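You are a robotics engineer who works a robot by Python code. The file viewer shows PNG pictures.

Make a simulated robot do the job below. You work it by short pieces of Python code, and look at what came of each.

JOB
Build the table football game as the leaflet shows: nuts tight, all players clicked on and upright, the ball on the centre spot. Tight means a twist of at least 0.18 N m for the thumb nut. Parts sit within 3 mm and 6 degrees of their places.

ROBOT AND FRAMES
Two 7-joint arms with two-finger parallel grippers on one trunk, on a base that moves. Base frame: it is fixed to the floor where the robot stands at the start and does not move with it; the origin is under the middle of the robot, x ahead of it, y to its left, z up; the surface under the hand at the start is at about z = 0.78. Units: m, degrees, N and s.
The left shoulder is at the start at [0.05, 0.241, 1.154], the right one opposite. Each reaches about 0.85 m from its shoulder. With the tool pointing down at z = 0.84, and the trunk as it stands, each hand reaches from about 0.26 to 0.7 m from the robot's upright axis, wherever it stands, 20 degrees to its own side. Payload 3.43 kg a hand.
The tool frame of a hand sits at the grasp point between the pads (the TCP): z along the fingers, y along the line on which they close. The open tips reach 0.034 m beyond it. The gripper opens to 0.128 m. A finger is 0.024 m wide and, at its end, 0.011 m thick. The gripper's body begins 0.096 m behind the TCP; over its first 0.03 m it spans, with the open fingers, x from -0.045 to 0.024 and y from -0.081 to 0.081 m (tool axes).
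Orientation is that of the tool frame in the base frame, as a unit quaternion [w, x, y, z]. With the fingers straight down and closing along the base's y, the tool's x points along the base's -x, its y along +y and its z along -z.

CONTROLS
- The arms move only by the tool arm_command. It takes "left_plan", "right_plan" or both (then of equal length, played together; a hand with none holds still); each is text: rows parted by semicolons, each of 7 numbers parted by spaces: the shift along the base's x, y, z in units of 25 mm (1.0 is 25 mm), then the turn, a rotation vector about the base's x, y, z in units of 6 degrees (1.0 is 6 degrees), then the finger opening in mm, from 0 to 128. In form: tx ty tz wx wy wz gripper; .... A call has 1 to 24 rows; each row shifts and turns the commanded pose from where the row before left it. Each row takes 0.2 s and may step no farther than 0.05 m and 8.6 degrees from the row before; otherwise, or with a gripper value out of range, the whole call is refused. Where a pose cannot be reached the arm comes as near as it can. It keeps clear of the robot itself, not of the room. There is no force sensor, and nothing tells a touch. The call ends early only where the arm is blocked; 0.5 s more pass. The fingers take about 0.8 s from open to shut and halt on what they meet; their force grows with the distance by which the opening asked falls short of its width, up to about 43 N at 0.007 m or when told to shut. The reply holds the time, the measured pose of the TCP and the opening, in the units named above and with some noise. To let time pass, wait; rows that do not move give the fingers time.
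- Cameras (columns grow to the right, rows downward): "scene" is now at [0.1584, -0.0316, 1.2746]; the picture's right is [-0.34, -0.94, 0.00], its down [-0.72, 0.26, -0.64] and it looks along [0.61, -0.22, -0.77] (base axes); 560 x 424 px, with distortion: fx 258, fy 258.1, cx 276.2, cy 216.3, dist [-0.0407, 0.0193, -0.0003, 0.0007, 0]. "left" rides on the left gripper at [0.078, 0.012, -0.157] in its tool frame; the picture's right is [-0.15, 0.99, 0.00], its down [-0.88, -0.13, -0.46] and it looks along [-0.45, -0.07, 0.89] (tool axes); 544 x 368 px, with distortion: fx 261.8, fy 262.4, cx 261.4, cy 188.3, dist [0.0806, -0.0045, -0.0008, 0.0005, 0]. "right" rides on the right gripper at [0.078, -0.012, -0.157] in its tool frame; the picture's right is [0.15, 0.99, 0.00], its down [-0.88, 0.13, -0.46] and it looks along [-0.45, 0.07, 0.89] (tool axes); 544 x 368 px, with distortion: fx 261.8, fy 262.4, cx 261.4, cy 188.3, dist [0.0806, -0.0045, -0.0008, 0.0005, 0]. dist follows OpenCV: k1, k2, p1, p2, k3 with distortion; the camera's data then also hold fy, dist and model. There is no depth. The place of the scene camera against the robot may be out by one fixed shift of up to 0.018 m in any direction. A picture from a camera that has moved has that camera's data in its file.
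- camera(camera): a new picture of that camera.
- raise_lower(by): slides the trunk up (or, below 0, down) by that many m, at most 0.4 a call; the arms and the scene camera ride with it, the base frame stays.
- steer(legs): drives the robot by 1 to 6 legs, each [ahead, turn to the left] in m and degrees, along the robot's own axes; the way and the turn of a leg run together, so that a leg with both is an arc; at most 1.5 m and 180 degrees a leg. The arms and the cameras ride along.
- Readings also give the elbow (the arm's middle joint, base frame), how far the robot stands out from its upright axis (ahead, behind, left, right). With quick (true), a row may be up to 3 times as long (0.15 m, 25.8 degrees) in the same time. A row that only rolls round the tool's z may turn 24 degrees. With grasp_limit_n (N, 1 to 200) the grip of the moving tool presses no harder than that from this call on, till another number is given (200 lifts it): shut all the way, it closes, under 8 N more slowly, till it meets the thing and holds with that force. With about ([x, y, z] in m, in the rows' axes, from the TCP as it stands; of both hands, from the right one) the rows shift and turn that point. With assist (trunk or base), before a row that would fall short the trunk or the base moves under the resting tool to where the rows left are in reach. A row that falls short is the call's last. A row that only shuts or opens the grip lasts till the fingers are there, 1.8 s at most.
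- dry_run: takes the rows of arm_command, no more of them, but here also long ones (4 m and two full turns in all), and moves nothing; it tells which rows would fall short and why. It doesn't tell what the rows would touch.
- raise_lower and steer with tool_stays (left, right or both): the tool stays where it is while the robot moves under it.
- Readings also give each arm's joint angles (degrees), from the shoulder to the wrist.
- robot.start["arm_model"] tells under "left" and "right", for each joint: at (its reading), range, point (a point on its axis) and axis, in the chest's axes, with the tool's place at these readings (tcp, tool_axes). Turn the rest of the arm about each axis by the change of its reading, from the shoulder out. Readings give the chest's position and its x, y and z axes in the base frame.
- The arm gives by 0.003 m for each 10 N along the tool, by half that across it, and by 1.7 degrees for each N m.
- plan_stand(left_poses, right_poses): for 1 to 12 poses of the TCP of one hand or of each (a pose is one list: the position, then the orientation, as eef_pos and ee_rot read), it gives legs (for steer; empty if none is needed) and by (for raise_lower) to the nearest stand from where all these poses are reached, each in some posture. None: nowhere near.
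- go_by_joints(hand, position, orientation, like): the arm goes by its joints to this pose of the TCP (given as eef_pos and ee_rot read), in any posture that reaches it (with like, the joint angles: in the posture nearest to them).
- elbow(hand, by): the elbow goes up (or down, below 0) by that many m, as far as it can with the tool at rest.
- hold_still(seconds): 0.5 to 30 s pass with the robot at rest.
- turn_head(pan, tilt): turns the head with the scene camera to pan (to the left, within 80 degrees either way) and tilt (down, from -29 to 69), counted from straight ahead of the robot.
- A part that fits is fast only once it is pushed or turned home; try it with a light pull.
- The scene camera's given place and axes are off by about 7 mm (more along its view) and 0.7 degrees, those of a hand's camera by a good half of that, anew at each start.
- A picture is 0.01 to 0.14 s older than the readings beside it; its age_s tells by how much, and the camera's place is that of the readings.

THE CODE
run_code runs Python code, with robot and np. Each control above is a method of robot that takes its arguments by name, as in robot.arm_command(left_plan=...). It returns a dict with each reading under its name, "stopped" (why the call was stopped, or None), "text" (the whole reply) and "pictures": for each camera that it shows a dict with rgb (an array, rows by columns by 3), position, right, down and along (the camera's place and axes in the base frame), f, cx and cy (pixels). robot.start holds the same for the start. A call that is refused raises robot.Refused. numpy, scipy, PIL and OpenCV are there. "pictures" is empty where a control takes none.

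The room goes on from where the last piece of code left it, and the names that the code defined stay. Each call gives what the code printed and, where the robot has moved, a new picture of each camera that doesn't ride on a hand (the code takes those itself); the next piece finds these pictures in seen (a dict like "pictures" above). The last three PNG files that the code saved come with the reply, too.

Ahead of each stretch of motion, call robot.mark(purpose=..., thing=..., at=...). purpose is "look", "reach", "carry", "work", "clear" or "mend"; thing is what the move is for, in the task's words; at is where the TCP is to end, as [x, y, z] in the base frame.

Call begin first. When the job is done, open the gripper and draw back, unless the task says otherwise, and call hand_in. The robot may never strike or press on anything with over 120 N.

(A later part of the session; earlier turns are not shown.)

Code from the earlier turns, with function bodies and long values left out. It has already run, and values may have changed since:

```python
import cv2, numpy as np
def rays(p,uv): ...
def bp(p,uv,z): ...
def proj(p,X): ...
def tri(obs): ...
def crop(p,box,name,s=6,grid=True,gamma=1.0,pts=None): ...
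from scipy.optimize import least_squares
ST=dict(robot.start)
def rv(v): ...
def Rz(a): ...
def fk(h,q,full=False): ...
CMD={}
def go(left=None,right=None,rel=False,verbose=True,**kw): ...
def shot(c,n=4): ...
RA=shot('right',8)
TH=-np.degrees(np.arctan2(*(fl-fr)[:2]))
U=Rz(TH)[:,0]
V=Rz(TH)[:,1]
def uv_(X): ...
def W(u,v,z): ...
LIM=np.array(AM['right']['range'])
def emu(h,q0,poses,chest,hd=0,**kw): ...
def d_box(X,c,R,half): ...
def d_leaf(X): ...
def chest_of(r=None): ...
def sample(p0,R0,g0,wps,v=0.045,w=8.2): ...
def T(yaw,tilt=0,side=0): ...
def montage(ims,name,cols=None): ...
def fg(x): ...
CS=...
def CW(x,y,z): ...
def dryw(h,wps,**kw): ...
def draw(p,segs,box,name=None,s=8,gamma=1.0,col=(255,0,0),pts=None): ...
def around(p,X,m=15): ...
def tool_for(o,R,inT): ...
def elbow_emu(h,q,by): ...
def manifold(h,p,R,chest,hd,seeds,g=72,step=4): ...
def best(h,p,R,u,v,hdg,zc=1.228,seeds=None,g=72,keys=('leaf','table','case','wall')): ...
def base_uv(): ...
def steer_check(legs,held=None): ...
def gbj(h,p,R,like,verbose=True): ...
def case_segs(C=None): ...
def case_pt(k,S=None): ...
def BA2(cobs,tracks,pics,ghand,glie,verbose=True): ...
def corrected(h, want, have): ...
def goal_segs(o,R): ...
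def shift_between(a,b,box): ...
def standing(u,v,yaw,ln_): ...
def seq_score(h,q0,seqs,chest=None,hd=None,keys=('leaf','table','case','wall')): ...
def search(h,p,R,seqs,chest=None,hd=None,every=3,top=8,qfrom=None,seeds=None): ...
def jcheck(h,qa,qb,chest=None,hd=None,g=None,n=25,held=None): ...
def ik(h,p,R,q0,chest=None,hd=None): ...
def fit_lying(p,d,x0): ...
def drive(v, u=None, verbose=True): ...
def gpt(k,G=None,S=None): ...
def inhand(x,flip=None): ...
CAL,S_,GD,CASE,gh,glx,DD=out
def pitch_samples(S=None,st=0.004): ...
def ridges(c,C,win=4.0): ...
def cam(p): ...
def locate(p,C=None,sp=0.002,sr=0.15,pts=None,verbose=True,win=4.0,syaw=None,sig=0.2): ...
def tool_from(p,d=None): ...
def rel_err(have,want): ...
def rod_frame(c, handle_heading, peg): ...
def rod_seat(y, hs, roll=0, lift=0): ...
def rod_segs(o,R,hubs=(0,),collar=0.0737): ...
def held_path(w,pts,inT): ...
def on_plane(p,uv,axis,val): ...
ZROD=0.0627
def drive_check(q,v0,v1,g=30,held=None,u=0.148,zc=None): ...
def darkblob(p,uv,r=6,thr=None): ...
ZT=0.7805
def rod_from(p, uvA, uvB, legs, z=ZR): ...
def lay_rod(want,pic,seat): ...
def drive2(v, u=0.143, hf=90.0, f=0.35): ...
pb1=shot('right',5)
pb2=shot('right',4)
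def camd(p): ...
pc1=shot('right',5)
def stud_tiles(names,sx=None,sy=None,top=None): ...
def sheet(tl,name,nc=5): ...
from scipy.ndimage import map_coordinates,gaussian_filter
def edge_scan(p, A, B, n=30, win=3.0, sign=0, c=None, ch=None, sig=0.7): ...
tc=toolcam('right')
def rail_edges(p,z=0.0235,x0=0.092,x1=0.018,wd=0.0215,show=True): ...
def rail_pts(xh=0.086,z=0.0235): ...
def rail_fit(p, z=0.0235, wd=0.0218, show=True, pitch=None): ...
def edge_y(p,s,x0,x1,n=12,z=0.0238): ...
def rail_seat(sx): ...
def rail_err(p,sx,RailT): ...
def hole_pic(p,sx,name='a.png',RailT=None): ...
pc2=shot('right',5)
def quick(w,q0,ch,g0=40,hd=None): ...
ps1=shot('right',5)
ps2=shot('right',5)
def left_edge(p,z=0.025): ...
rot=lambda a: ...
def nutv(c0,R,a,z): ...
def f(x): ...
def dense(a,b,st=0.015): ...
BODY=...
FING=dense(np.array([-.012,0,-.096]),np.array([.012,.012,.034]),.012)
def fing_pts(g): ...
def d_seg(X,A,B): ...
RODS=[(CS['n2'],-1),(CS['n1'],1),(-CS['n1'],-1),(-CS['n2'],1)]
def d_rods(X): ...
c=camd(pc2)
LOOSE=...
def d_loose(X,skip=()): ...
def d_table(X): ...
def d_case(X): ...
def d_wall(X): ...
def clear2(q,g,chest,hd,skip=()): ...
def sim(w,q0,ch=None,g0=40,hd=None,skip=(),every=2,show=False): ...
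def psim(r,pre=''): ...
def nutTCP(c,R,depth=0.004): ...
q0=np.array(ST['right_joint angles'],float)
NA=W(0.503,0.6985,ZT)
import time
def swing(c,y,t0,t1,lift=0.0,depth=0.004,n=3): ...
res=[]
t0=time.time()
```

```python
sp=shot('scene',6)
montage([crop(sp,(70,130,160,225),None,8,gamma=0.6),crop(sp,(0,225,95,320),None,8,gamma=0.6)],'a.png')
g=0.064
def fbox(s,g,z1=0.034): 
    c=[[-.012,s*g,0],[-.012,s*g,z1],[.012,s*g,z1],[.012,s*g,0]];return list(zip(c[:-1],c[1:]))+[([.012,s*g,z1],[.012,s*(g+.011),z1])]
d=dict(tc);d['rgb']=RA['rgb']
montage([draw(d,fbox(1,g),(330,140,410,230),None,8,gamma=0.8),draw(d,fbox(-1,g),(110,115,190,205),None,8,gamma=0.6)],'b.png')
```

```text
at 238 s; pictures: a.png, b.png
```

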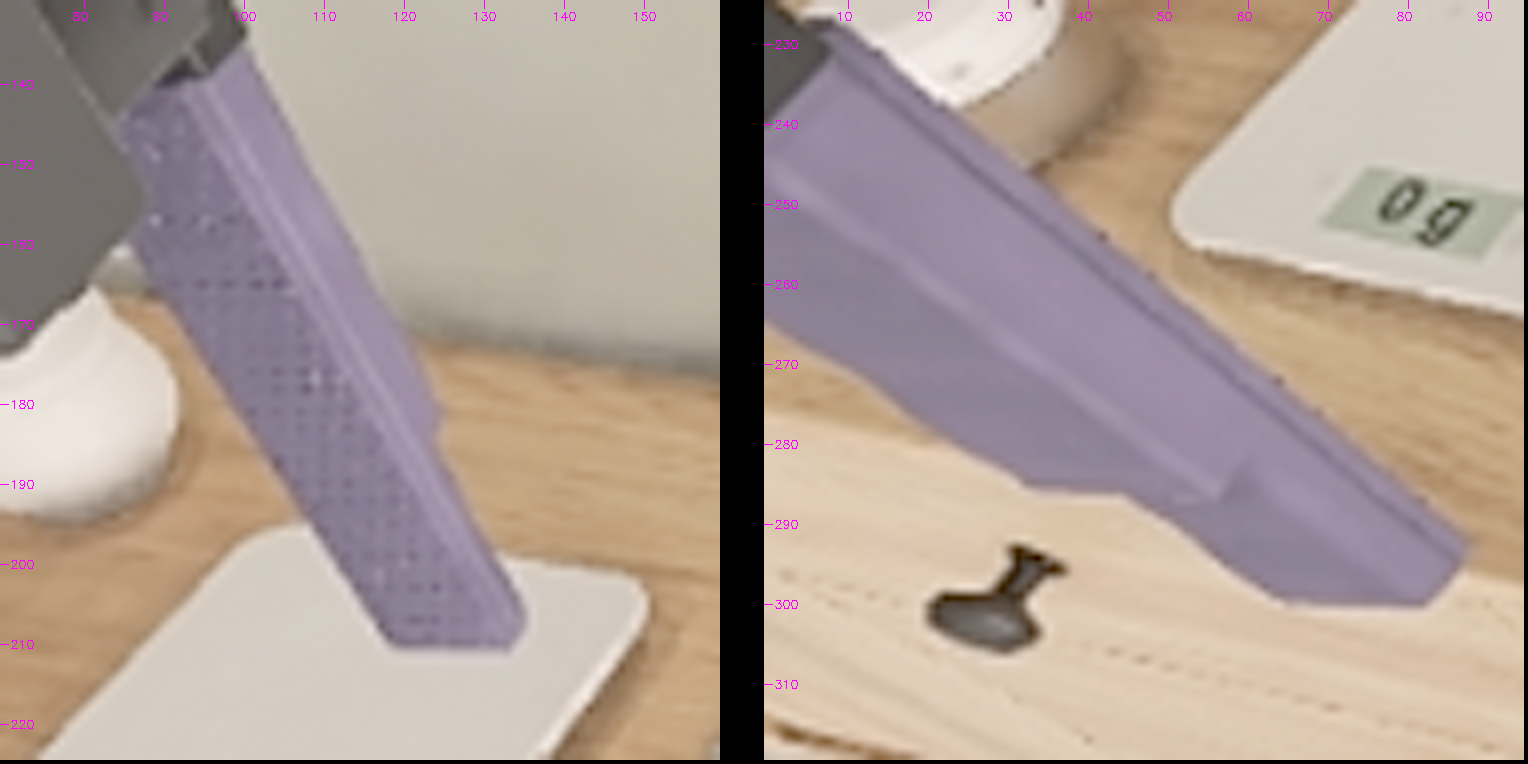

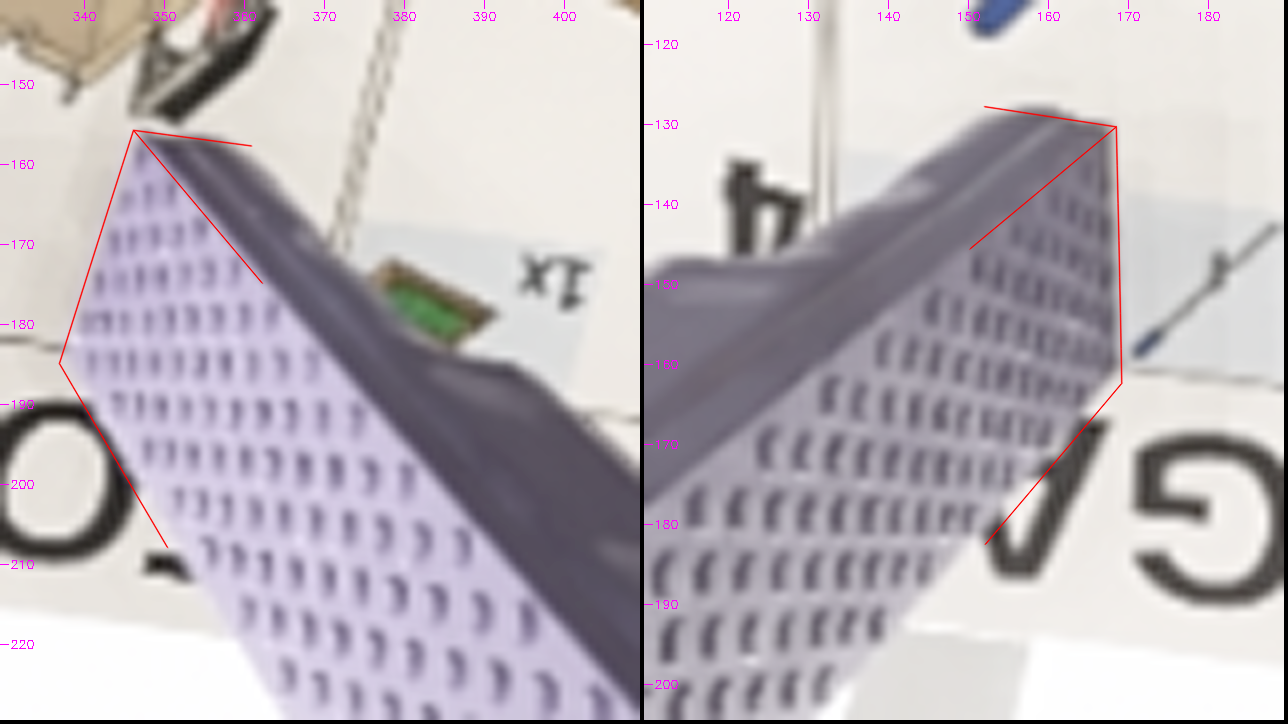

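```python
NR,NH,NBR,NT=0.0128,0.0101,0.007,0.0152
def nut_verts(o,R):
    # o: centre of the disc; R: z toward the collar, x normal to a flat
    t=np.radians(15+30*np.arange(12));d=np.r_[[np.c_[NR*np.cos(t),NR*np.sin(t),np.full(12,z)] for z in(-NH/2,NH/2)]].reshape(-1,3)
    t=np.radians(15*np.arange(24));b=np.r_[[np.c_[NBR*np.cos(t),NBR*np.sin(t),np.full(24,z)] for z in(NH/2,NT-NH/2)]].reshape(-1,3)
    return d@R.T+o,b@R.T+o
def nut_segs(o,R):
    d,b=nut_verts(o,R);s=[]
    for k in(0,12): s+=[(d[k+i],d[k+(i+1)%12]) for i in range(12)]
    return s+[(b[24+i],b[24+(i+1)%24]) for i in range(24)]
def sd_hull(uv,P):
    from scipy.spatial import ConvexHull
    e=ConvexHull(uv).equations;return (P@e[:,:2].T+e[:,2]).max(1)
def nut_contour(p,uv0,rad,n=96):
    im=p['rgb'].astype(float);Y=gaussian_filter((im[...,0]-im[...,2])/(im.sum(2)+40),0.7);B=gaussian_filter(im[...,2],0.6);pur=gaussian_filter((im[...,2]-im[...,1])/(im.sum(2)+40),0.7)
    x0,y0=int(uv0[0]),int(uv0[1]);r=int(rad*1.9);ys,xs=np.mgrid[max(y0-r,0):min(y0+r,im.shape[0]),max(x0-r,0):min(x0+r,im.shape[1])];m=Y[ys,xs]>0.16
    from scipy.ndimage import label
    L,k=label(m);j=1+np.argmax([(L==i).sum() for i in range(1,k+1)]);c=np.array([xs[L==j].mean(),ys[L==j].mean()]);s=np.arange(0.3*rad,1.7*rad,0.1);out=[]
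    for a in np.linspace(0,2*np.pi,n,endpoint=False):
        d=np.array([np.cos(a),np.sin(a)]);X=c+s[:,None]*d
        if X[-1,1]<3 or X[-1,0]<0 or X[-1,0]>543: continue
        f=lambda A:map_coordinates(A,[X[:,1],X[:,0]],order=3,prefilter=False);y=f(Y);i=np.where(y>0.13)[0]
        if not len(i) or i[-1]>len(s)-35: continue
        i=i[-1];g=np.gradient(f(B));lo=max(i-18,0);j=lo+np.argmax(g[lo:i+12])
        if f(pur)[min(j+25,len(s)-1)]>0.025 or g[j]<0.6: continue
        out.append(X[j])
    return c,np.array(out)
def nut_fit(p,o,R,c=None,free='xya',show=None,ax=None,verbose=True):
    c=c or camd(p);uv0=proj(c,np.array([o]))[0];rad=262*0.0135/((o-c['position'])@c['along']);cen,P=nut_contour(p,uv0,rad)
    d=rays(c,cen[None])[0];o=c['position']+d*((o-c['position'])[2]/d[2]);ax=R[:,2] if ax is None else ax
    def pose_(x): return o+x[:3],rv(ax*x[3])@R
    def f(x):
        a,b=nut_verts(*pose_(x));return np.r_[(np.minimum(sd_hull(proj(c,a),P),sd_hull(proj(c,b),P))-x[4])/0.25,x[2]/(0.003 if 'z' in free else 1e-5),x[4]/(0.03 if 'z' in free else 0.3)]
    s=min((least_squares(f,[0,0,0,np.radians(a),0],x_scale=[1e-3]*3+[.1,1],loss='soft_l1') for a in(-10,0,10)),key=lambda s:s.cost);o2,R2=pose_(s.x)
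    if verbose: print('nut',uv_(o2).round(4),'turn %.1f'%np.degrees(s.x[3]),'flat heading %.1f'%(np.degrees(np.arctan2(*uv_(R2[:,0])[[1,0]]))%30),'grow %.2f rms %.2f n %d'%(s.x[4],np.std(s.fun[:-2])*.25,len(P)))
    if show:
        b=(cen[0]-1.7*rad,cen[1]-1.7*rad,cen[0]+1.7*rad,cen[1]+1.7*rad);cc=dict(c);cc['rgb']=p['rgb'];sc=max(4,int(170/rad));montage([crop(p,b,None,sc,gamma=0.8),draw(cc,nut_segs(o2,R2),b,None,sc,gamma=0.8)],show)
    return o2,R2
for P_ in(pb1,pb2,ps1,ps2): nut_fit(P_,W(0.8755,-0.381,ZT+NH/2),Rz(TH),show='a.png' if P_ is pb1 else None);nut_fit(P_,W(0.8755,-0.381,ZT+NH/2),Rz(TH),free='xyza')
def hold(c,R,x,d): return np.array(c)-R@[x,0,0.034-d]
def xd(th,h1,h2):
    s,c=np.sin(np.radians(th)),np.cos(np.radians(th));a,b=h1-.012*s,h2-.012*c;return -a*s+b*c,a*c+b*s
def arc(c0,c1,y,t0,t1,x,d,lift=0.0,n=4):
    o=[]
    for k in range(1,n+1):
        s=k/n;R=T(y,t0+(t1-t0)*s);o.append(dict(p=hold(c0+(c1-c0)*s+[0,0,lift*min(1,2*np.sin(np.pi*s))],R,x,d),R=R))
    return o
SA=W(0.48,0.70,ZT)
for y in(20,30,40):
  for th in(45,52):
    x,d=xd(th,.0043,.0118);Ra=T(y,th);c0=NA+[0,0,NH/2];Pa=hold(c0,Ra,x,d);c1=SA+[0,0,0.01235]
    r1=sim([dict(p=CMD['right'][0]+[0,0,0.07]),dict(p=Pa+[0,0,0.08],R=Ra),dict(p=Pa)],q0,every=3)
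    r2=sim(arc(c0,c1,y,th,th-90,x,d,0.012),r1['q'],g0=25);r3=sim(arc(c1,c1,y,th-90,45,-.0015,.002,0.004),r2['q'],g0=36)
    Rb_=T(y+180,-45);r4=sim([dict(p=hold(c1+[0,0,.02],T(y,45),0,.002)),dict(p=hold(c1+[0,0,.02],Rb_,0,.002),R=Rb_,roll=-180,w=23)],r3['q'],g0=25)
    print(y,th)
    for r in(r1,r2,r3,r4): psim(r,'  ')
```

```text
nut [ 0.8743 -0.3806  0.7855] turn -0.1 flat heading 29.9 grow 0.47 rms 1.11 n 96
nut [ 0.876  -0.3811  0.7931] turn -1.0 flat heading 29.0 grow 0.01 rms 1.12 n 96
nut [ 0.8754 -0.381   0.7855] turn -4.4 flat heading 25.6 grow 0.42 rms 0.78 n 96
nut [ 0.8766 -0.3813  0.7886] turn -4.4 flat heading 25.6 grow 0.01 rms 0.78 n 96
nut [ 0.875  -0.3802  0.7856] turn 10.3 flat heading 10.3 grow 0.11 rms 0.88 n 96
nut [ 0.8752 -0.3805  0.7863] turn 10.3 flat heading 10.3 grow 0.02 rms 0.89 n 96
nut [ 0.8755 -0.3825  0.7856] turn -2.5 flat heading 27.5 grow 0.14 rms 0.33 n 96
nut [ 0.8764 -0.3832  0.7869] turn -2.5 flat heading 27.5 grow 0.00 rms 0.33 n 96
20 45
   rows 15 err 0.0000 q [  52.   41.  -88.  101.   25. -106.  134.] lim [110.  22.  59.   9.  70.   2.  38.] dq 19 {'ftable': 0.001, 'fcase': 0.016, 'frods': 0.034, 'floose': 0.034}
   rows 13 err 0.0000 q [ 54.  42. -60.  32. 109. -97.  52.] lim [116.  65.  61.  30.  55.  12.  40.] dq 14 {'ftable': 0.001, 'case': 0.041, 'rods': 0.013, 'floose': 0.042}
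   rows 13 err 0.0000 q [  55.   37.  -92.  100.   28. -107.  138.] lim [114.  60.  55.  40.  56.   8.  34.] dq 14 {'ftable': 0.001, 'case': 0.054, 'rods': 0.015, 'floose': 0.044}
   rows 10 err 0.0000 q [  85.   30. -128.  103.   53.  -93.  -24.] lim [ 85.  53.  19.  41. 111.   7.  39.] dq 20 {'ftable': 0.012, 'floose': 0.049}
20 52
   rows 16 err 0.0000 q [  59.   36. -102.   98.   27. -107.  143.] lim [103.  22.  45.   8.  70.   1.  29.] dq 19 {'ftable': 0.001, 'fcase': 0.015, 'frods': 0.034, 'floose': 0.033}
   rows 13 err 0.0000 q [ 56.  50. -73.  49. 115. -86.  60.] lim [106.  62.  47.  39.  49.  10.  31.] dq 11 {'ftable': 0.001, 'rods': 0.017, 'floose': 0.042}
   rows 12 err 0.0000 q [  64.   36. -103.  100.   35. -103.  144.] lim [104.  59.  44.  40.  52.  12.  28.] dq 11 {'ftable': 0.001, 'rods': 0.022, 'floose': 0.044}
   rows 10 err 0.0000 q [  91.   25. -136.  103.   58.  -87.  -20.] lim [ 79.  48.  11.  41. 106.  11.  32.] dq 20 {'ftable': 0.012, 'floose': 0.049}
30 45
   rows 14 err 0.0000 q [  41.   45.  -77.  107.   13. -103.  122.] lim [107.  22.  62.   7.  70.   5.  50.] dq 20 {'ftable': 0.001, 'fcase': 0.016, 'frods': 0.034, 'floose': 0.03}
   rows 13 err 0.0052 q [  59.   31.  -52.   15.   91. -105.   38.] lim [107.  54.  72.  13.  70.  10.  52.] dq 19 {'ftable': 0.003, 'case': 0.044, 'rods': 0.033, 'floose': 0.039}
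   rows 13 err 0.0000 q [  43.   41.  -79.  106.   13. -106.  123.] lim [109.  61.  68.  33.  71.   9.  49.] dq 20 {'ftable': 0.001, 'case': 0.055, 'rods': 0.035, 'floose': 0.041}
   rows 10 err 0.0000 q [  79.   37. -121.  109.   39.  -95.  -32.] lim [ 91.  60.  26.  35. 125.   8.  53.] dq 19 {'ftable': 0.012, 'floose': 0.047}
30 52
   rows 15 err 0.0000 q [  40.   42.  -81.  105.    5. -107.  124.] lim [106.  22.  61.   6.  70.   1.  48.] dq 20 {'ftable': 0.001, 'fcase': 0.015, 'frods': 0.034, 'floose': 0.029}
   rows 13 err 0.0000 q [  52.   40.  -52.   39.   93. -100.   51.] lim [107.  63.  69.  35.  71.  10.  50.] dq 13 {'ftable': 0.001, 'case': 0.059, 'rods': 0.038, 'floose': 0.038}
   rows 12 err 0.0000 q [  44.   41.  -81.  106.   14. -106.  124.] lim [110.  64.  66.  36.  72.   9.  48.] dq 14 {'ftable': 0.001, 'rods': 0.04, 'floose': 0.041}
   rows 10 err 0.0000 q [  80.   37. -123.  109.   40.  -95.  -32.] lim [ 90.  60.  24.  35. 124.   8.  52.] dq 19 {'ftable': 0.012, 'floose': 0.047}
40 45
   rows 13 err 0.0000 q [ 40.  50. -80. 112.   9. -96. 117.] lim [106.  22.  62.   6.  70.  13.  55.] dq 21 {'ftable': 0.001, 'fcase': 0.016, 'frods': 0.034, 'floose': 0.028}
   rows 13 err 0.0192 q [  61.   28.  -54.   12.   86. -109.   31.] lim [107.  51.  69.  10.  71.   6.  57.] dq 29 {'ftable': 0.003, 'rods': 0.047, 'floose': 0.037}
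   rows 13 err 0.0000 q [  37.   46.  -76.  112.    7. -100.  115.] lim [103.  58.  71.  31.  76.   9.  57.] dq 20 {'ftable': 0.001, 'rods': 0.05, 'floose': 0.035}
   rows 10 err 0.0000 q [  76.   43. -120.  115.   29.  -94.  -40.] lim [ 94.  66.  27.  29. 135.  13.  61.] dq 19 {'ftable': 0.012, 'floose': 0.045}
40 52
   rows 14 err 0.0000 q [  40.   47.  -84.  110.    1. -100.  120.] lim [106.  21.  62.   4.  70.   9.  52.] dq 20 {'table': 0.059, 'ftable': 0.001, 'fcase': 0.015, 'frods': 0.034, 'floose': 0.025}
   rows 13 err 0.0000 q [  59.   34.  -61.   27.   93. -102.   39.] lim [106.  57.  65.  25.  71.  13.  53.] dq 16 {'ftable': 0.001, 'rods': 0.057, 'floose': 0.034}
   rows 12 err 0.0000 q [ 44.  47. -85. 112.  11. -99. 120.] lim [110.  63.  62.  31.  71.  16.  52.] dq 17 {'ftable': 0.001, 'rods': 0.058, 'floose': 0.036}
   rows 10 err 0.0000 q [  83.   40. -129.  115.   33.  -90.  -35.] lim [ 87.  63.  18.  29. 131.  14.  56.] dq 19 {'ftable': 0.012, 'floose': 0.045}
at 238 s; pictures: a.png
```

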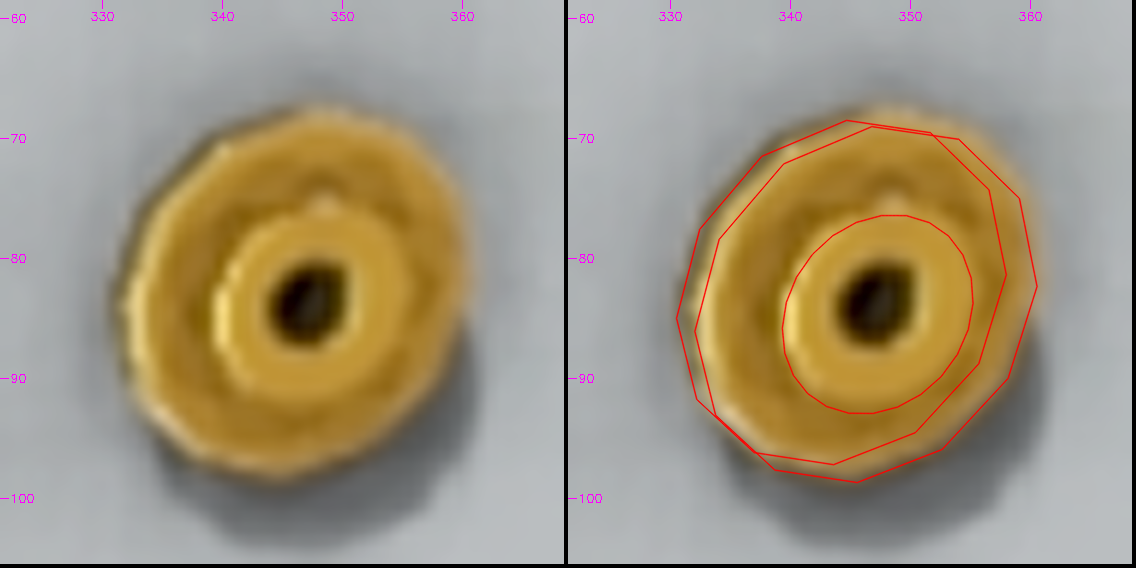

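```python
from scipy.ndimage import label
def nut_contour(p,uv0,rad,n=96):
    im=p['rgb'].astype(float);Y=gaussian_filter((im[...,0]-im[...,2])/(im.sum(2)+40),0.5);B=gaussian_filter(im[...,2],0.5);pur=gaussian_filter((im[...,2]-im[...,1])/(im.sum(2)+40),0.7)
    x0,y0=int(uv0[0]),int(uv0[1]);r=int(rad*1.9);ys,xs=np.mgrid[max(y0-r,0):min(y0+r,im.shape[0]),max(x0-r,0):min(x0+r,im.shape[1])];m=Y[ys,xs]>0.16
    L,k=label(m);j=1+np.argmax([(L==i).sum() for i in range(1,k+1)]);c=np.array([xs[L==j].mean(),ys[L==j].mean()]);s=np.arange(0.3*rad,1.7*rad+4,0.1);out=[]
    for a in np.linspace(0,2*np.pi,n,endpoint=False):
        d=np.array([np.cos(a),np.sin(a)]);X=c+s[:,None]*d
        if X[-1,1]<0 or X[-1,0]<0 or X[-1,0]>543: continue
        f=lambda A:map_coordinates(A,[X[:,1],X[:,0]],order=3,prefilter=False);y=f(Y);i=np.where(y>0.10)[0]
        if not len(i) or i[-1]>len(s)-35 or i[-1]<25: continue
        i=i[-1];g=np.gradient(f(B))*10;lo=i-20;gg=g[lo:i+10];pk=[k for k in range(1,len(gg)-1) if gg[k]>=gg[k-1] and gg[k]>gg[k+1] and gg[k]>max(6,0.5*gg.max())]
        if not pk: continue
        j=lo+min(pk,key=lambda k:abs(k-18))
        if f(pur)[min(j+25,len(s)-1)]>0.035: continue
        out.append(X[j])
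    return c,np.array(out)
for P_ in(pb1,pb2,ps1,ps2): nut_fit(P_,W(0.8755,-0.381,ZT+NH/2),Rz(TH),show='a.png' if P_ is pb1 else None)
tl=[]
for P_,uv in((pb1,(346,82)),(pb2,(392,101)),(ps1,(364,164))):
    rad=15 if P_ is not pb2 else 24;cen,P=nut_contour(P_,uv,rad);tl.append(crop(P_,(cen[0]-1.5*rad,cen[1]-1.5*rad,cen[0]+1.5*rad,cen[1]+1.5*rad),None,int(170/rad),pts=P))
montage(tl,'b.png')
```

```text
nut [ 0.8745 -0.3808  0.7856] turn -1.5 flat heading 28.5 grow 0.47 rms 0.81 n 73
nut [ 0.8754 -0.3809  0.7856] turn -4.5 flat heading 25.5 grow 0.66 rms 0.78 n 76
nut [ 0.8752 -0.3807  0.7855] turn -8.1 flat heading 21.9 grow -0.15 rms 0.59 n 95
nut [ 0.8755 -0.3825  0.7856] turn -2.5 flat heading 27.5 grow 0.18 rms 0.25 n 90
at 238 s; pictures: a.png, b.png
```

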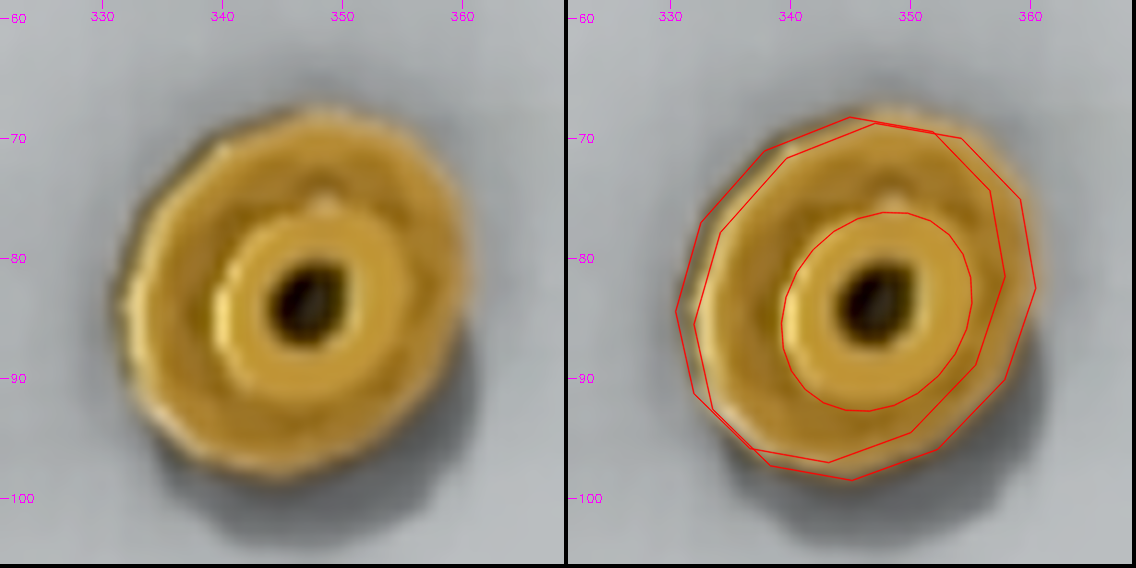

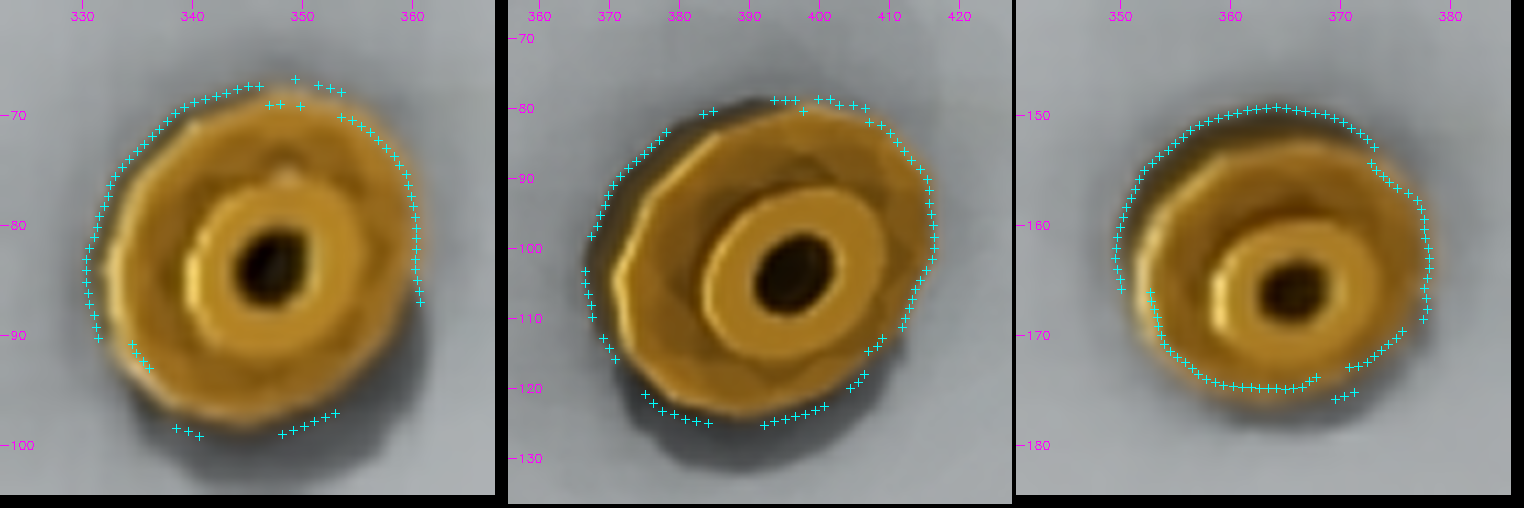

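```python
x,d=xd(50,.0043,.0118);Ra=T(30,50);Pa=hold(NA+[0,0,NH/2],Ra,x,d)
Pn,Rn=CMD['right']
w=[dict(p=Pn+[0,0,0.05]),dict(p=W(0.60,0.56,0.96),R=T(62,22)),dict(p=Pa+[0,0,0.05]-0.02*Rz(TH+30)[:,0],R=Ra,g=44)]
sim(w,ST['right_joint angles'],g0=36,show=True,every=1);dryw('right',w+[dict(p=Pa)])
robot.mark(purpose='clear',thing='rail',at=[float(v) for v in Pn+[0,0,0.05]])
go(right=[dict(p=Pn+[0,0,-0.001],n=1,blend=0),dict(g=36,n=1,gnow=True)],rel=True)
pq7=shot('right',4);locate(pq7,win=5);crop(pq7,(0,0,544,368),'r.png',2.4)
```

```text
rows 12 err 0.0000 q [  46.   43.  -81.  114.   12. -114.  124.] lim [112.  23.  62.   4.  71.   1.  48.] dq 19 {'ftable': 0.051, 'fcase': 0.015, 'frods': 0.033, 'floose': 0.045}
dry: every row is in reach
right p [0.8224 0.1114 0.89  ] grip 36.1 q [48.1, 119.8, -88.7, 116.5, 89.7, -48.6, -4.1] elbow [0.6862, -0.0802, 1.3207] chest 1.227 | err mm [-0.4431 -0.8965  1.7761] deg 0.24 rows 2 t 239.2
locate: n 123 rms 0.13 d mm [ 0.56  0.48 -0.03] deg [-0.02 -0.12  0.15] sd [0.25 0.22 0.27]
at 239 s; pictures: scene, r.png
```

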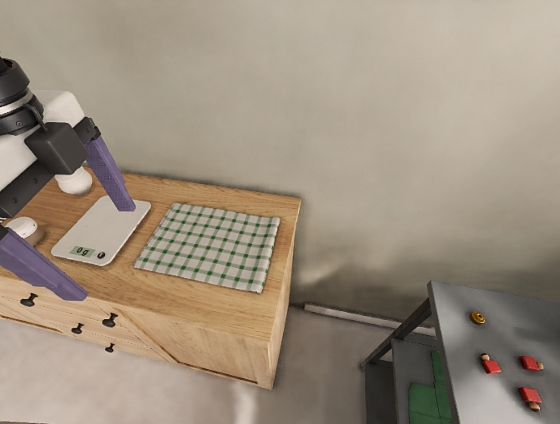

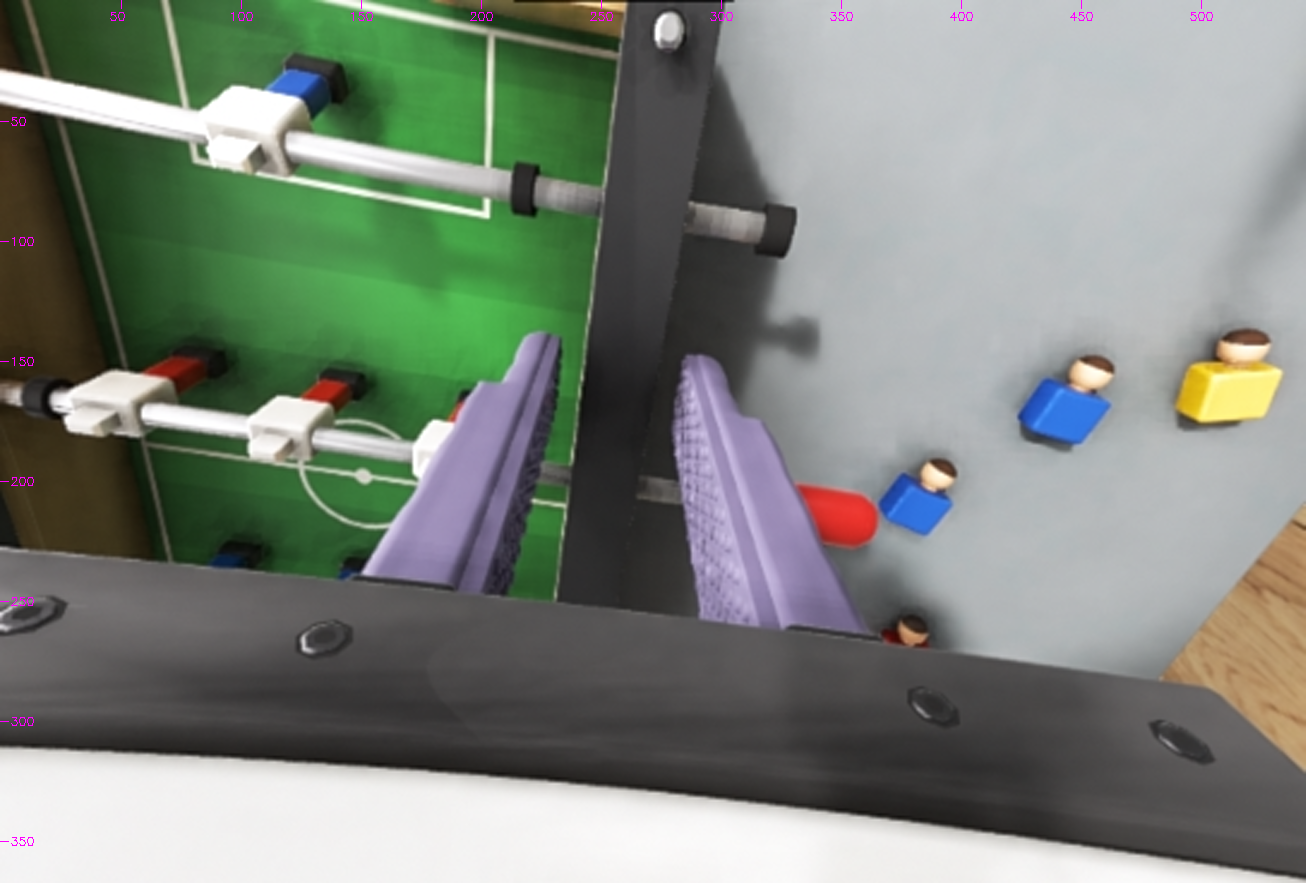

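```python
def view(P,R,X):
    return proj(tc,((np.array(X).reshape(-1,3)-P)@R)).round(0),np.linalg.norm(((np.array(X).reshape(-1,3)-P)@R)-tc['position'],axis=1).round(3)
Rh=T(38,18);Ph=hold(NA+[0,0,0.065],Rh,0,0)-0.005*Rz(TH+38)[:,0];print(view(Ph,Rh,NA))
Pn,Rn=CMD['right']
w=[dict(p=Pn+[0,0,0.05]),dict(p=W(0.60,0.58,0.95),R=T(62,8)),dict(p=Ph,R=Rh,g=50)]
r=sim(w,ST['right_joint angles'],g0=36,show=True,every=1)
robot.mark(purpose='reach',thing='thumb nut',at=[float(v) for v in Pa])
go(right=w,rel=True)
pn1=shot('right',6);oA,RA_=nut_fit(pn1,NA+[0,0,NH/2],Rz(TH),show='a.png');crop(pn1,(0,0,544,368),'r.png',2.4)
```

```text
(array([[260., 119.]]), array([0.252]))
 rows 11 err 0.0000 q [ 49.  60. -64. 113.  50. -91. 101.] lim [114.  23.  61.  20.  71.  24.  71.] dq 14 {'fcase': 0.012, 'frods': 0.031, 'floose': 0.055}
right p [0.7201 0.4417 0.8795] grip 53.1 q [50.4, 60.4, -65.9, 113.4, 50.9, -90.6, 101.6] elbow [0.764, 0.144, 1.1269] chest 1.227 | err mm [-1.1435 -0.2615  1.6641] deg 0.19 rows 11 t 242.2
nut [0.4952 0.7028 0.7855] turn -8.4 flat heading 21.6 grow -0.11 rms 0.61 n 63
at 242 s; pictures: scene, a.png, r.png
```

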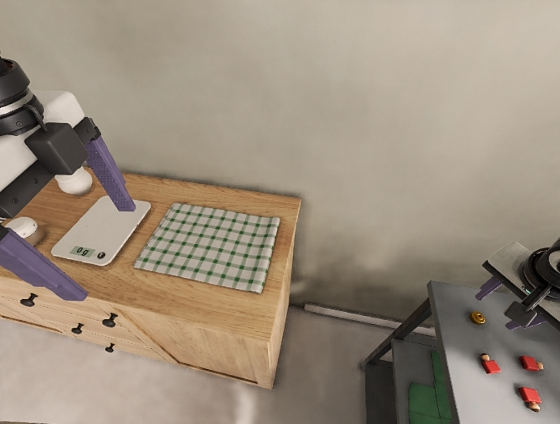

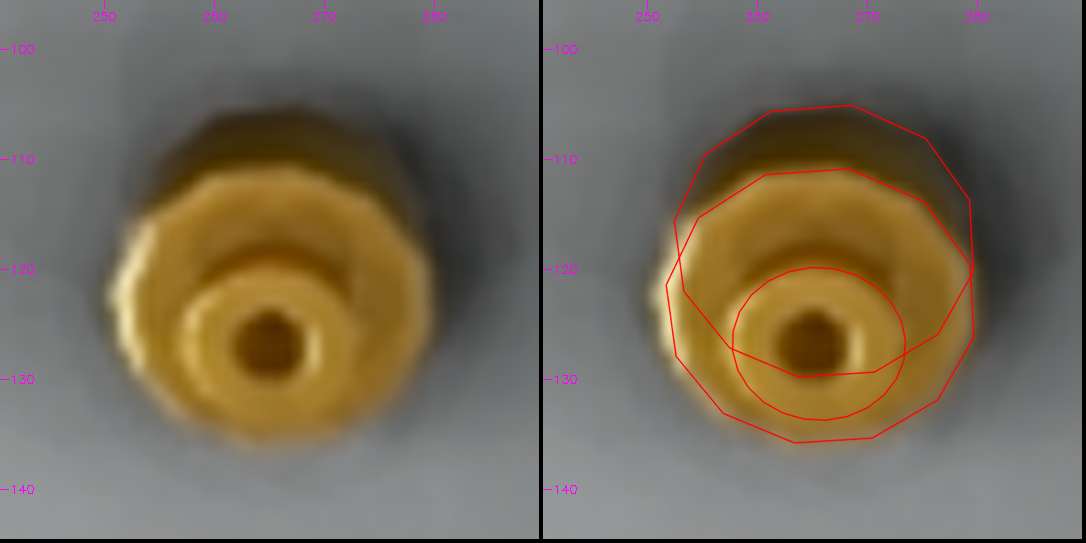

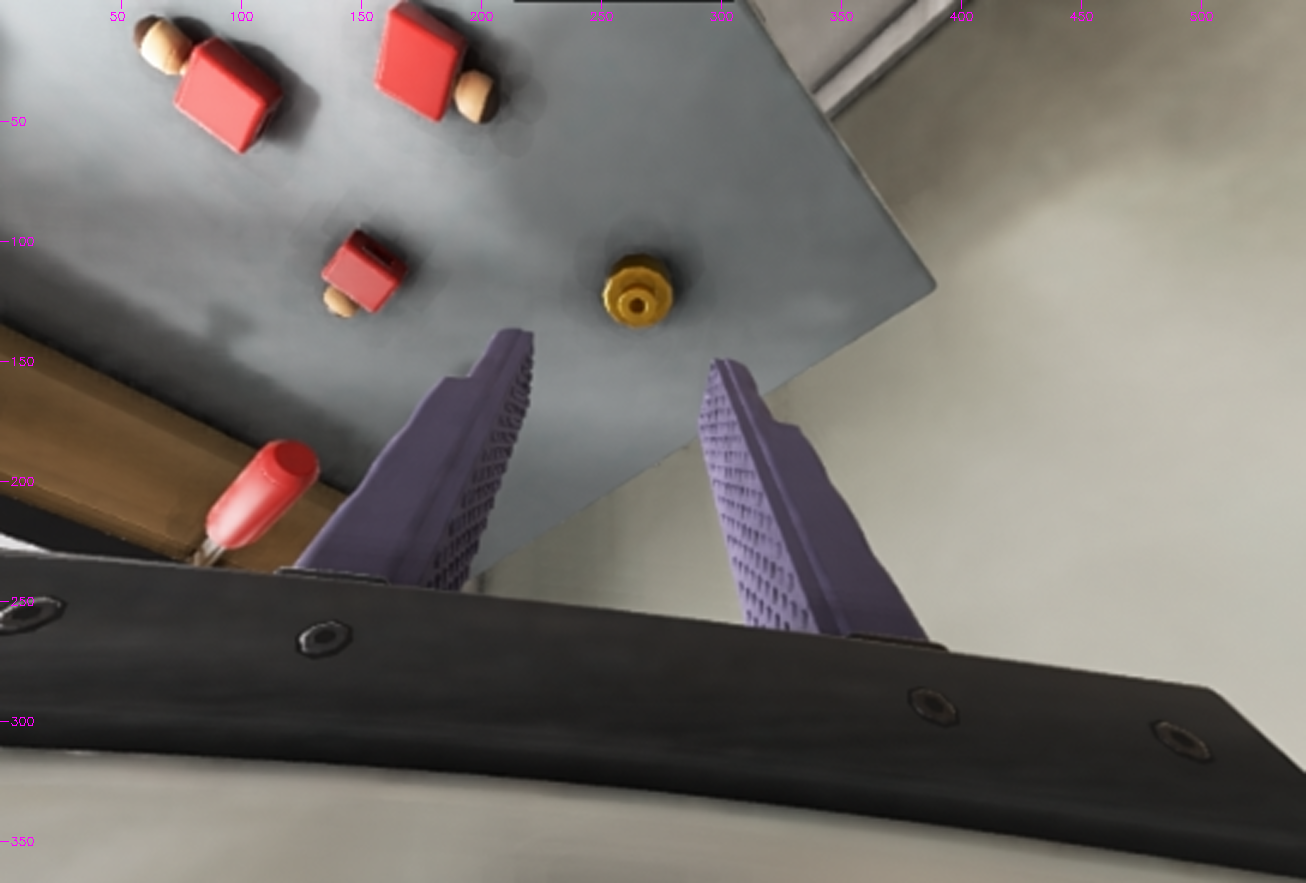

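```python
c=cam(pn1)
print('corner',uv_(bp(c,(390,119),ZT)),'red3',uv_(bp(c,(175,25),ZT+0.012)),'red1',uv_(bp(c,(93,41),ZT+0.012)),'hole',uv_(bp(c,(265,127),ZT+NT)))
c2=camd(pc2);print('pc2 red3',uv_(bp(c2,(458,226),ZT+0.012)),'hole',uv_(bp(c2,(432.7,267.3),ZT+NT)))
nut_fit(pc2,NA+[0,0,NH/2],Rz(TH));nut_fit(pc1,NA+[0,0,NH/2],Rz(TH))
print('handle end',uv_(bp(c,(123,192),CASE['c'][2]+ZROD)),uv_(CW(-.208,CS['n2'],ZROD)))
print('rays tri',uv_(tri([camd(pc1),c],[(255.5,194),(265,127)])[0]) if True else '')
```

```text
corner [0.4151 0.7799 0.7805] red3 [0.4887 0.6057 0.7925] red1 [0.5408 0.5722 0.7925] hole [0.4956 0.7026 0.7957]
pc2 red3 [0.4974 0.6064 0.7925] hole [0.5005 0.7018 0.7957]
nut [0.5002 0.7015 0.7856] turn -0.8 flat heading 29.2 grow 0.05 rms 0.67 n 82
nut [0.4995 0.7019 0.7856] turn 0.1 flat heading 0.1 grow 0.36 rms 0.74 n 93
handle end [0.6068 0.6459 0.8455] [0.6067 0.6436 0.8455]
Traceback (most recent call last):
  File "code156", line 6, in <module>
    print('rays tri',uv_(tri([camd(pc1),c],[(255.5,194),(265,127)])[0]) if True else '')
                         ~~~^^^^^^^^^^^^^^^^^^^^^^^^^^^^^^^^^^^^^^^
TypeError: tri() takes 1 positional argument but 2 were given
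at 242 s; pictures: none, as the robot has not moved
```

```python
LOOSE['red3']=W(0.495,0.61,ZT+0.012);LOOSE['red1']=W(0.546,0.568,ZT+0.012)
q0=np.array(ST['right_joint angles'],float);c0=oA.copy();c1=SA+[0,0,0.01235]
def arc2(c0,c1,y0,y1,t0,t1,x,d,lift=0.0,n=4):
    o=[]
    for k in range(1,n+1):
        s=k/n;R=T(y0+(y1-y0)*s,t0+(t1-t0)*s);o.append(dict(p=hold(c0+(c1-c0)*s+[0,0,lift*min(1,2*np.sin(np.pi*s))],R,x,d),R=R))
    return o
for y,th in((21.6,48),(51.6,52),(51.6,56)):
    x,d=xd(th,.0043,.0118);Ra=T(y,th);Pa=hold(c0,Ra,x,d)
    r1=sim([dict(p=Pa+[0,0,0.015],R=Ra,g=40),dict(p=Pa)],q0,every=1,g0=50);r2=sim(arc2(c0,c1,y,32,th,th-90,x,d,0.012),r1['q'],g0=25,every=1)
    print(y,th,x,d);psim(r1);psim(r2)
```

```text
21.6 48 0.005954559964693574 -0.00028789219644293883
 rows 6 err 0.0000 q [  46.   38.  -82.   99.   16. -109.  129.] lim [112.  61.  65.  31. 118.   6.  43.] dq 8 {'ftable': 0.001, 'floose': 0.033}
 rows 13 err 0.0000 q [  59.   33.  -57.   21.   94. -103.   40.] lim [111.  56.  68.  19.  69.   8.  44.] dq 17 {'ftable': 0.001, 'case': 0.05, 'rods': 0.041, 'floose': 0.041}
51.6 52 0.006779421915529877 0.00030232252114769124
 rows 6 err 0.0000 q [ 38.  53. -86. 115.  -4. -91. 115.] lim [104.  76.  61.  24. 119.  24.  57.] dq 12 {'table': 0.044, 'ftable': 0.001, 'loose': 0.056, 'floose': 0.023}
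 rows 13 err 0.0000 q [ 56.  40. -61.  36.  98. -98.  48.] lim [105.  63.  63.  27.  66.  17.  58.] dq 13 {'table': 0.059, 'ftable': 0.001, 'case': 0.059, 'rods': 0.042, 'floose': 0.031}
51.6 56 0.007528893819959078 0.0010609665862722547
 rows 7 err 0.0000 q [ 37.  51. -88. 113. -10. -93. 117.] lim [103.  74.  59.  24. 118.  22.  55.] dq 12 {'table': 0.032, 'ftable': 0.001, 'loose': 0.05, 'floose': 0.02}
 rows 13 err 0.0000 q [ 54.  44. -60.  46.  97. -95.  54.] lim [105.  67.  61.  28.  67.  20.  56.] dq 12 {'table': 0.047, 'ftable': 0.001, 'rods': 0.043, 'loose': 0.058, 'floose': 0.029}
at 242 s; pictures: none, as the robot has not moved
```

```python
y,th=51.6,54;x,d=xd(th,.0043,.0118);Ra=T(y,th);c0=oA+U*0.001+V*0.0005;Pa=hold(c0,Ra,x,d)
pe,Re=corrected('right',(Pa,Ra),tool_from(pn1));print(uv_(pe-Pa)*1e3)
go(right=[dict(p=pe+[0,0,0.015],R=Re,g=40)],rel=True)
pn2=shot('right',6);o2,_=nut_fit(pn2,oA,RA_,show='a.png');o2z,_=nut_fit(pn2,oA,RA_,free='xyza');crop(pn2,(120,0,420,260),'r.png',4,gamma=0.8)
def ray_of(p,o): return (cam(p),proj(cam(p),np.array([o]))[0])
X,e=tri([ray_of(pn1,oA),ray_of(pn2,o2)]);print(uv_(X),e,uv_(tool_from(pn2)[0]-Pa)*1e3)
```

```text
[ 3.6086 -1.0362 -1.3755]
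right p [0.7145 0.4405 0.8255] grip 40.0 q [37.2, 53.8, -85.0, 116.9, -7.0, -92.7, 114.7] elbow [0.7398, 0.1457, 1.0702] chest 1.227 | err mm [-0.2692  0.7243  0.9326] deg 0.32 rows 6 t 244.0
nut [0.4933 0.6996 0.7855] turn 6.9 flat heading 28.5 grow -0.21 rms 0.40 n 96
nut [0.495  0.7019 0.7844] turn 6.6 flat heading 28.2 grow 0.01 rms 0.39 n 96
[0.4961 0.7035 0.7837] [6.981961733150352e-05, 6.981961733146305e-05] [ 0.2715 -1.3417 13.727 ]
at 244 s; pictures: scene, a.png, r.png
```

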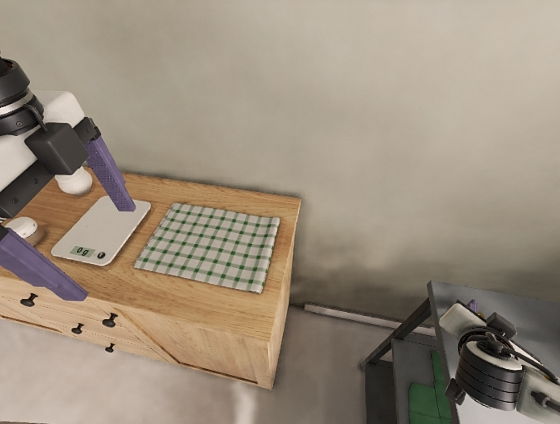

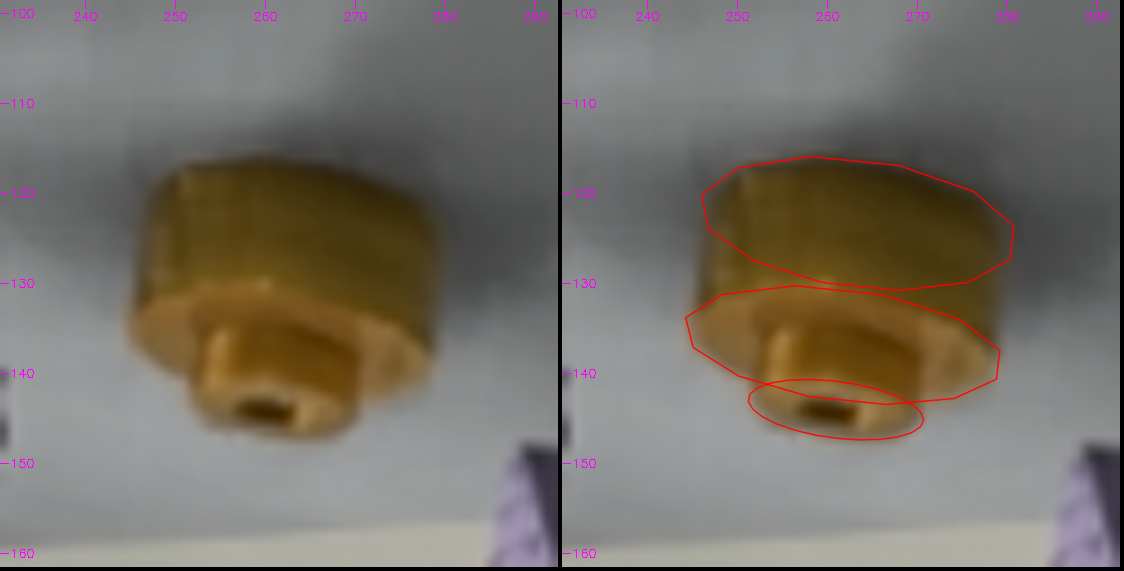

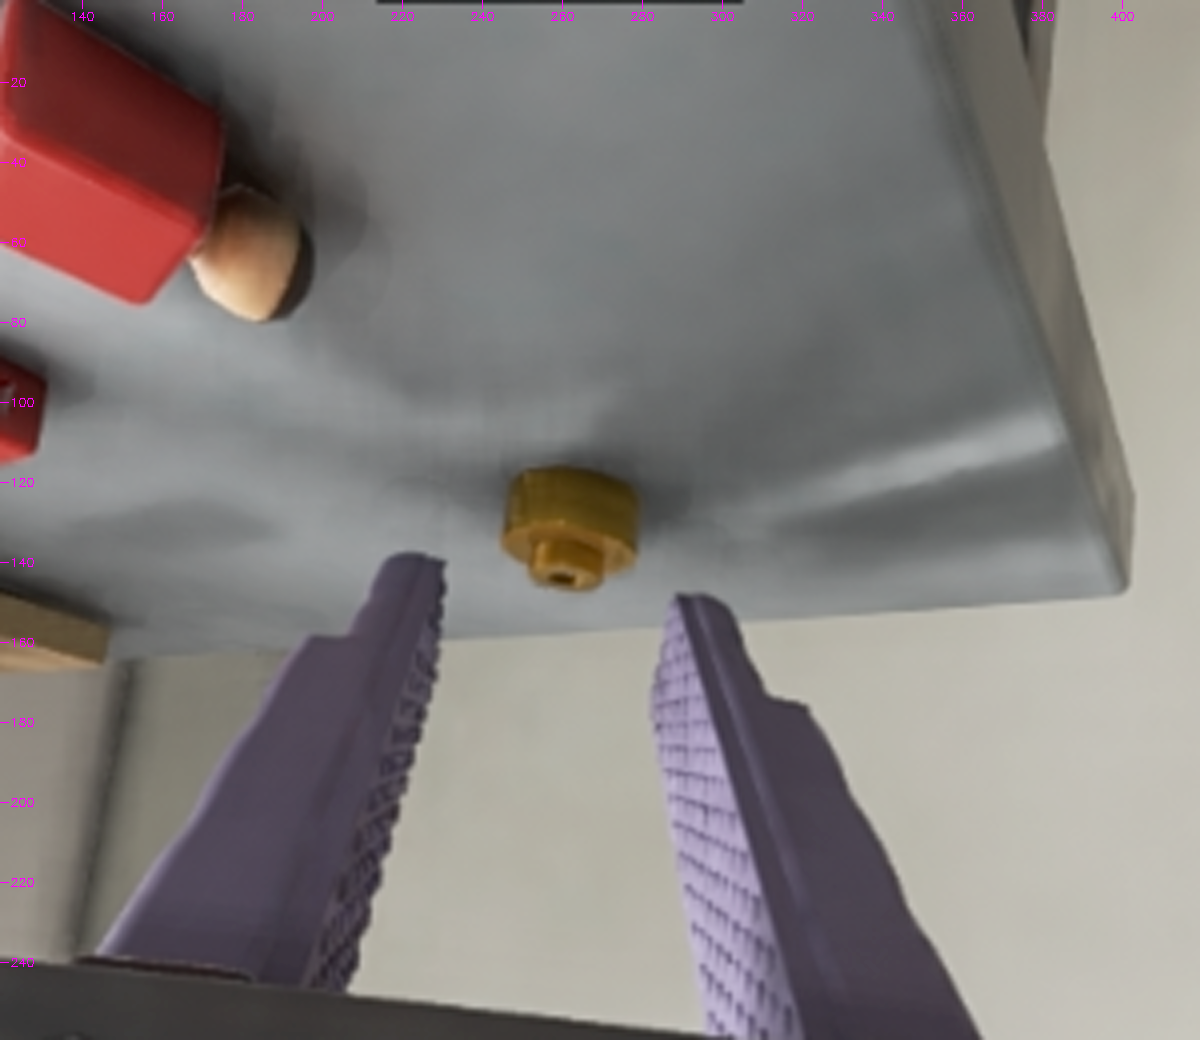

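```python
c0=0.75*X+0.25*o2z;Pa=hold(c0,Ra,x,d)
pe,Re=corrected('right',(Pa,Ra),tool_from(pn2))
go(right=[dict(p=pe,R=Re,g=34,n=3)],rel=True)
def nut_in_tool(p,o_t,R_t,show=None,free='xyza'):
    # fit in the tool frame; returns centre and frame in the tool
    c=dict(tc);uv0=proj(c,np.array([o_t]))[0];rad=262*0.0135/((o_t-c['position'])@c['along']);cen,P=nut_contour(p,uv0,rad)
    def pose_(k): return o_t+k[:3],rv(k[3:6])@R_t
    def f(k):
        a,b=nut_verts(*pose_(k));return np.r_[np.minimum(sd_hull(proj(c,a),P),sd_hull(proj(c,b),P))/0.3,k[:3]/0.002,k[3:6]/np.radians(3)]
    s=least_squares(f,np.zeros(6),x_scale=[1e-3]*3+[.05]*3,loss='soft_l1');o2,R2=pose_(s.x)
    print('nut in tool mm',(o2*1e3).round(2),'shift',(s.x[:3]*1e3).round(2),'turn',np.degrees(s.x[3:6]).round(1),'rms %.2f n %d'%(np.std(s.fun[:-6])*.3,len(P)))
    if show:
        b=(uv0[0]-2*rad,uv0[1]-2*rad,uv0[0]+2*rad,uv0[1]+2*rad);c['rgb']=p['rgb'];sc=max(4,int(150/rad));montage([crop(p,b,None,sc,gamma=0.7,pts=P),draw(c,nut_segs(o2,R2),b,None,sc,gamma=0.7)],show)
    return o2,R2
pn3=shot('right',6);oT=np.array([x,0,0.034-d]);RT=Ra.T@Rz(TH+y);print(oT)
nut_in_tool(pn3,oT,RT,'a.png')
```

```text
right p [0.7157 0.4421 0.8097] grip 33.7 q [37.5, 52.4, -86.5, 113.7, -7.0, -91.2, 115.8] elbow [0.7343, 0.145, 1.0681] chest 1.229 | err mm [1.0862 0.9836 0.5449] deg 0.56 rows 5 t 245.3
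[0.0072 0.     0.0333]
nut in tool mm [ 7.6  -0.17 34.93] shift [ 0.44 -0.17  1.6 ] turn [-1.4 -4.4 -0.1] rms 0.41 n 91
at 245 s; pictures: scene, a.png
```

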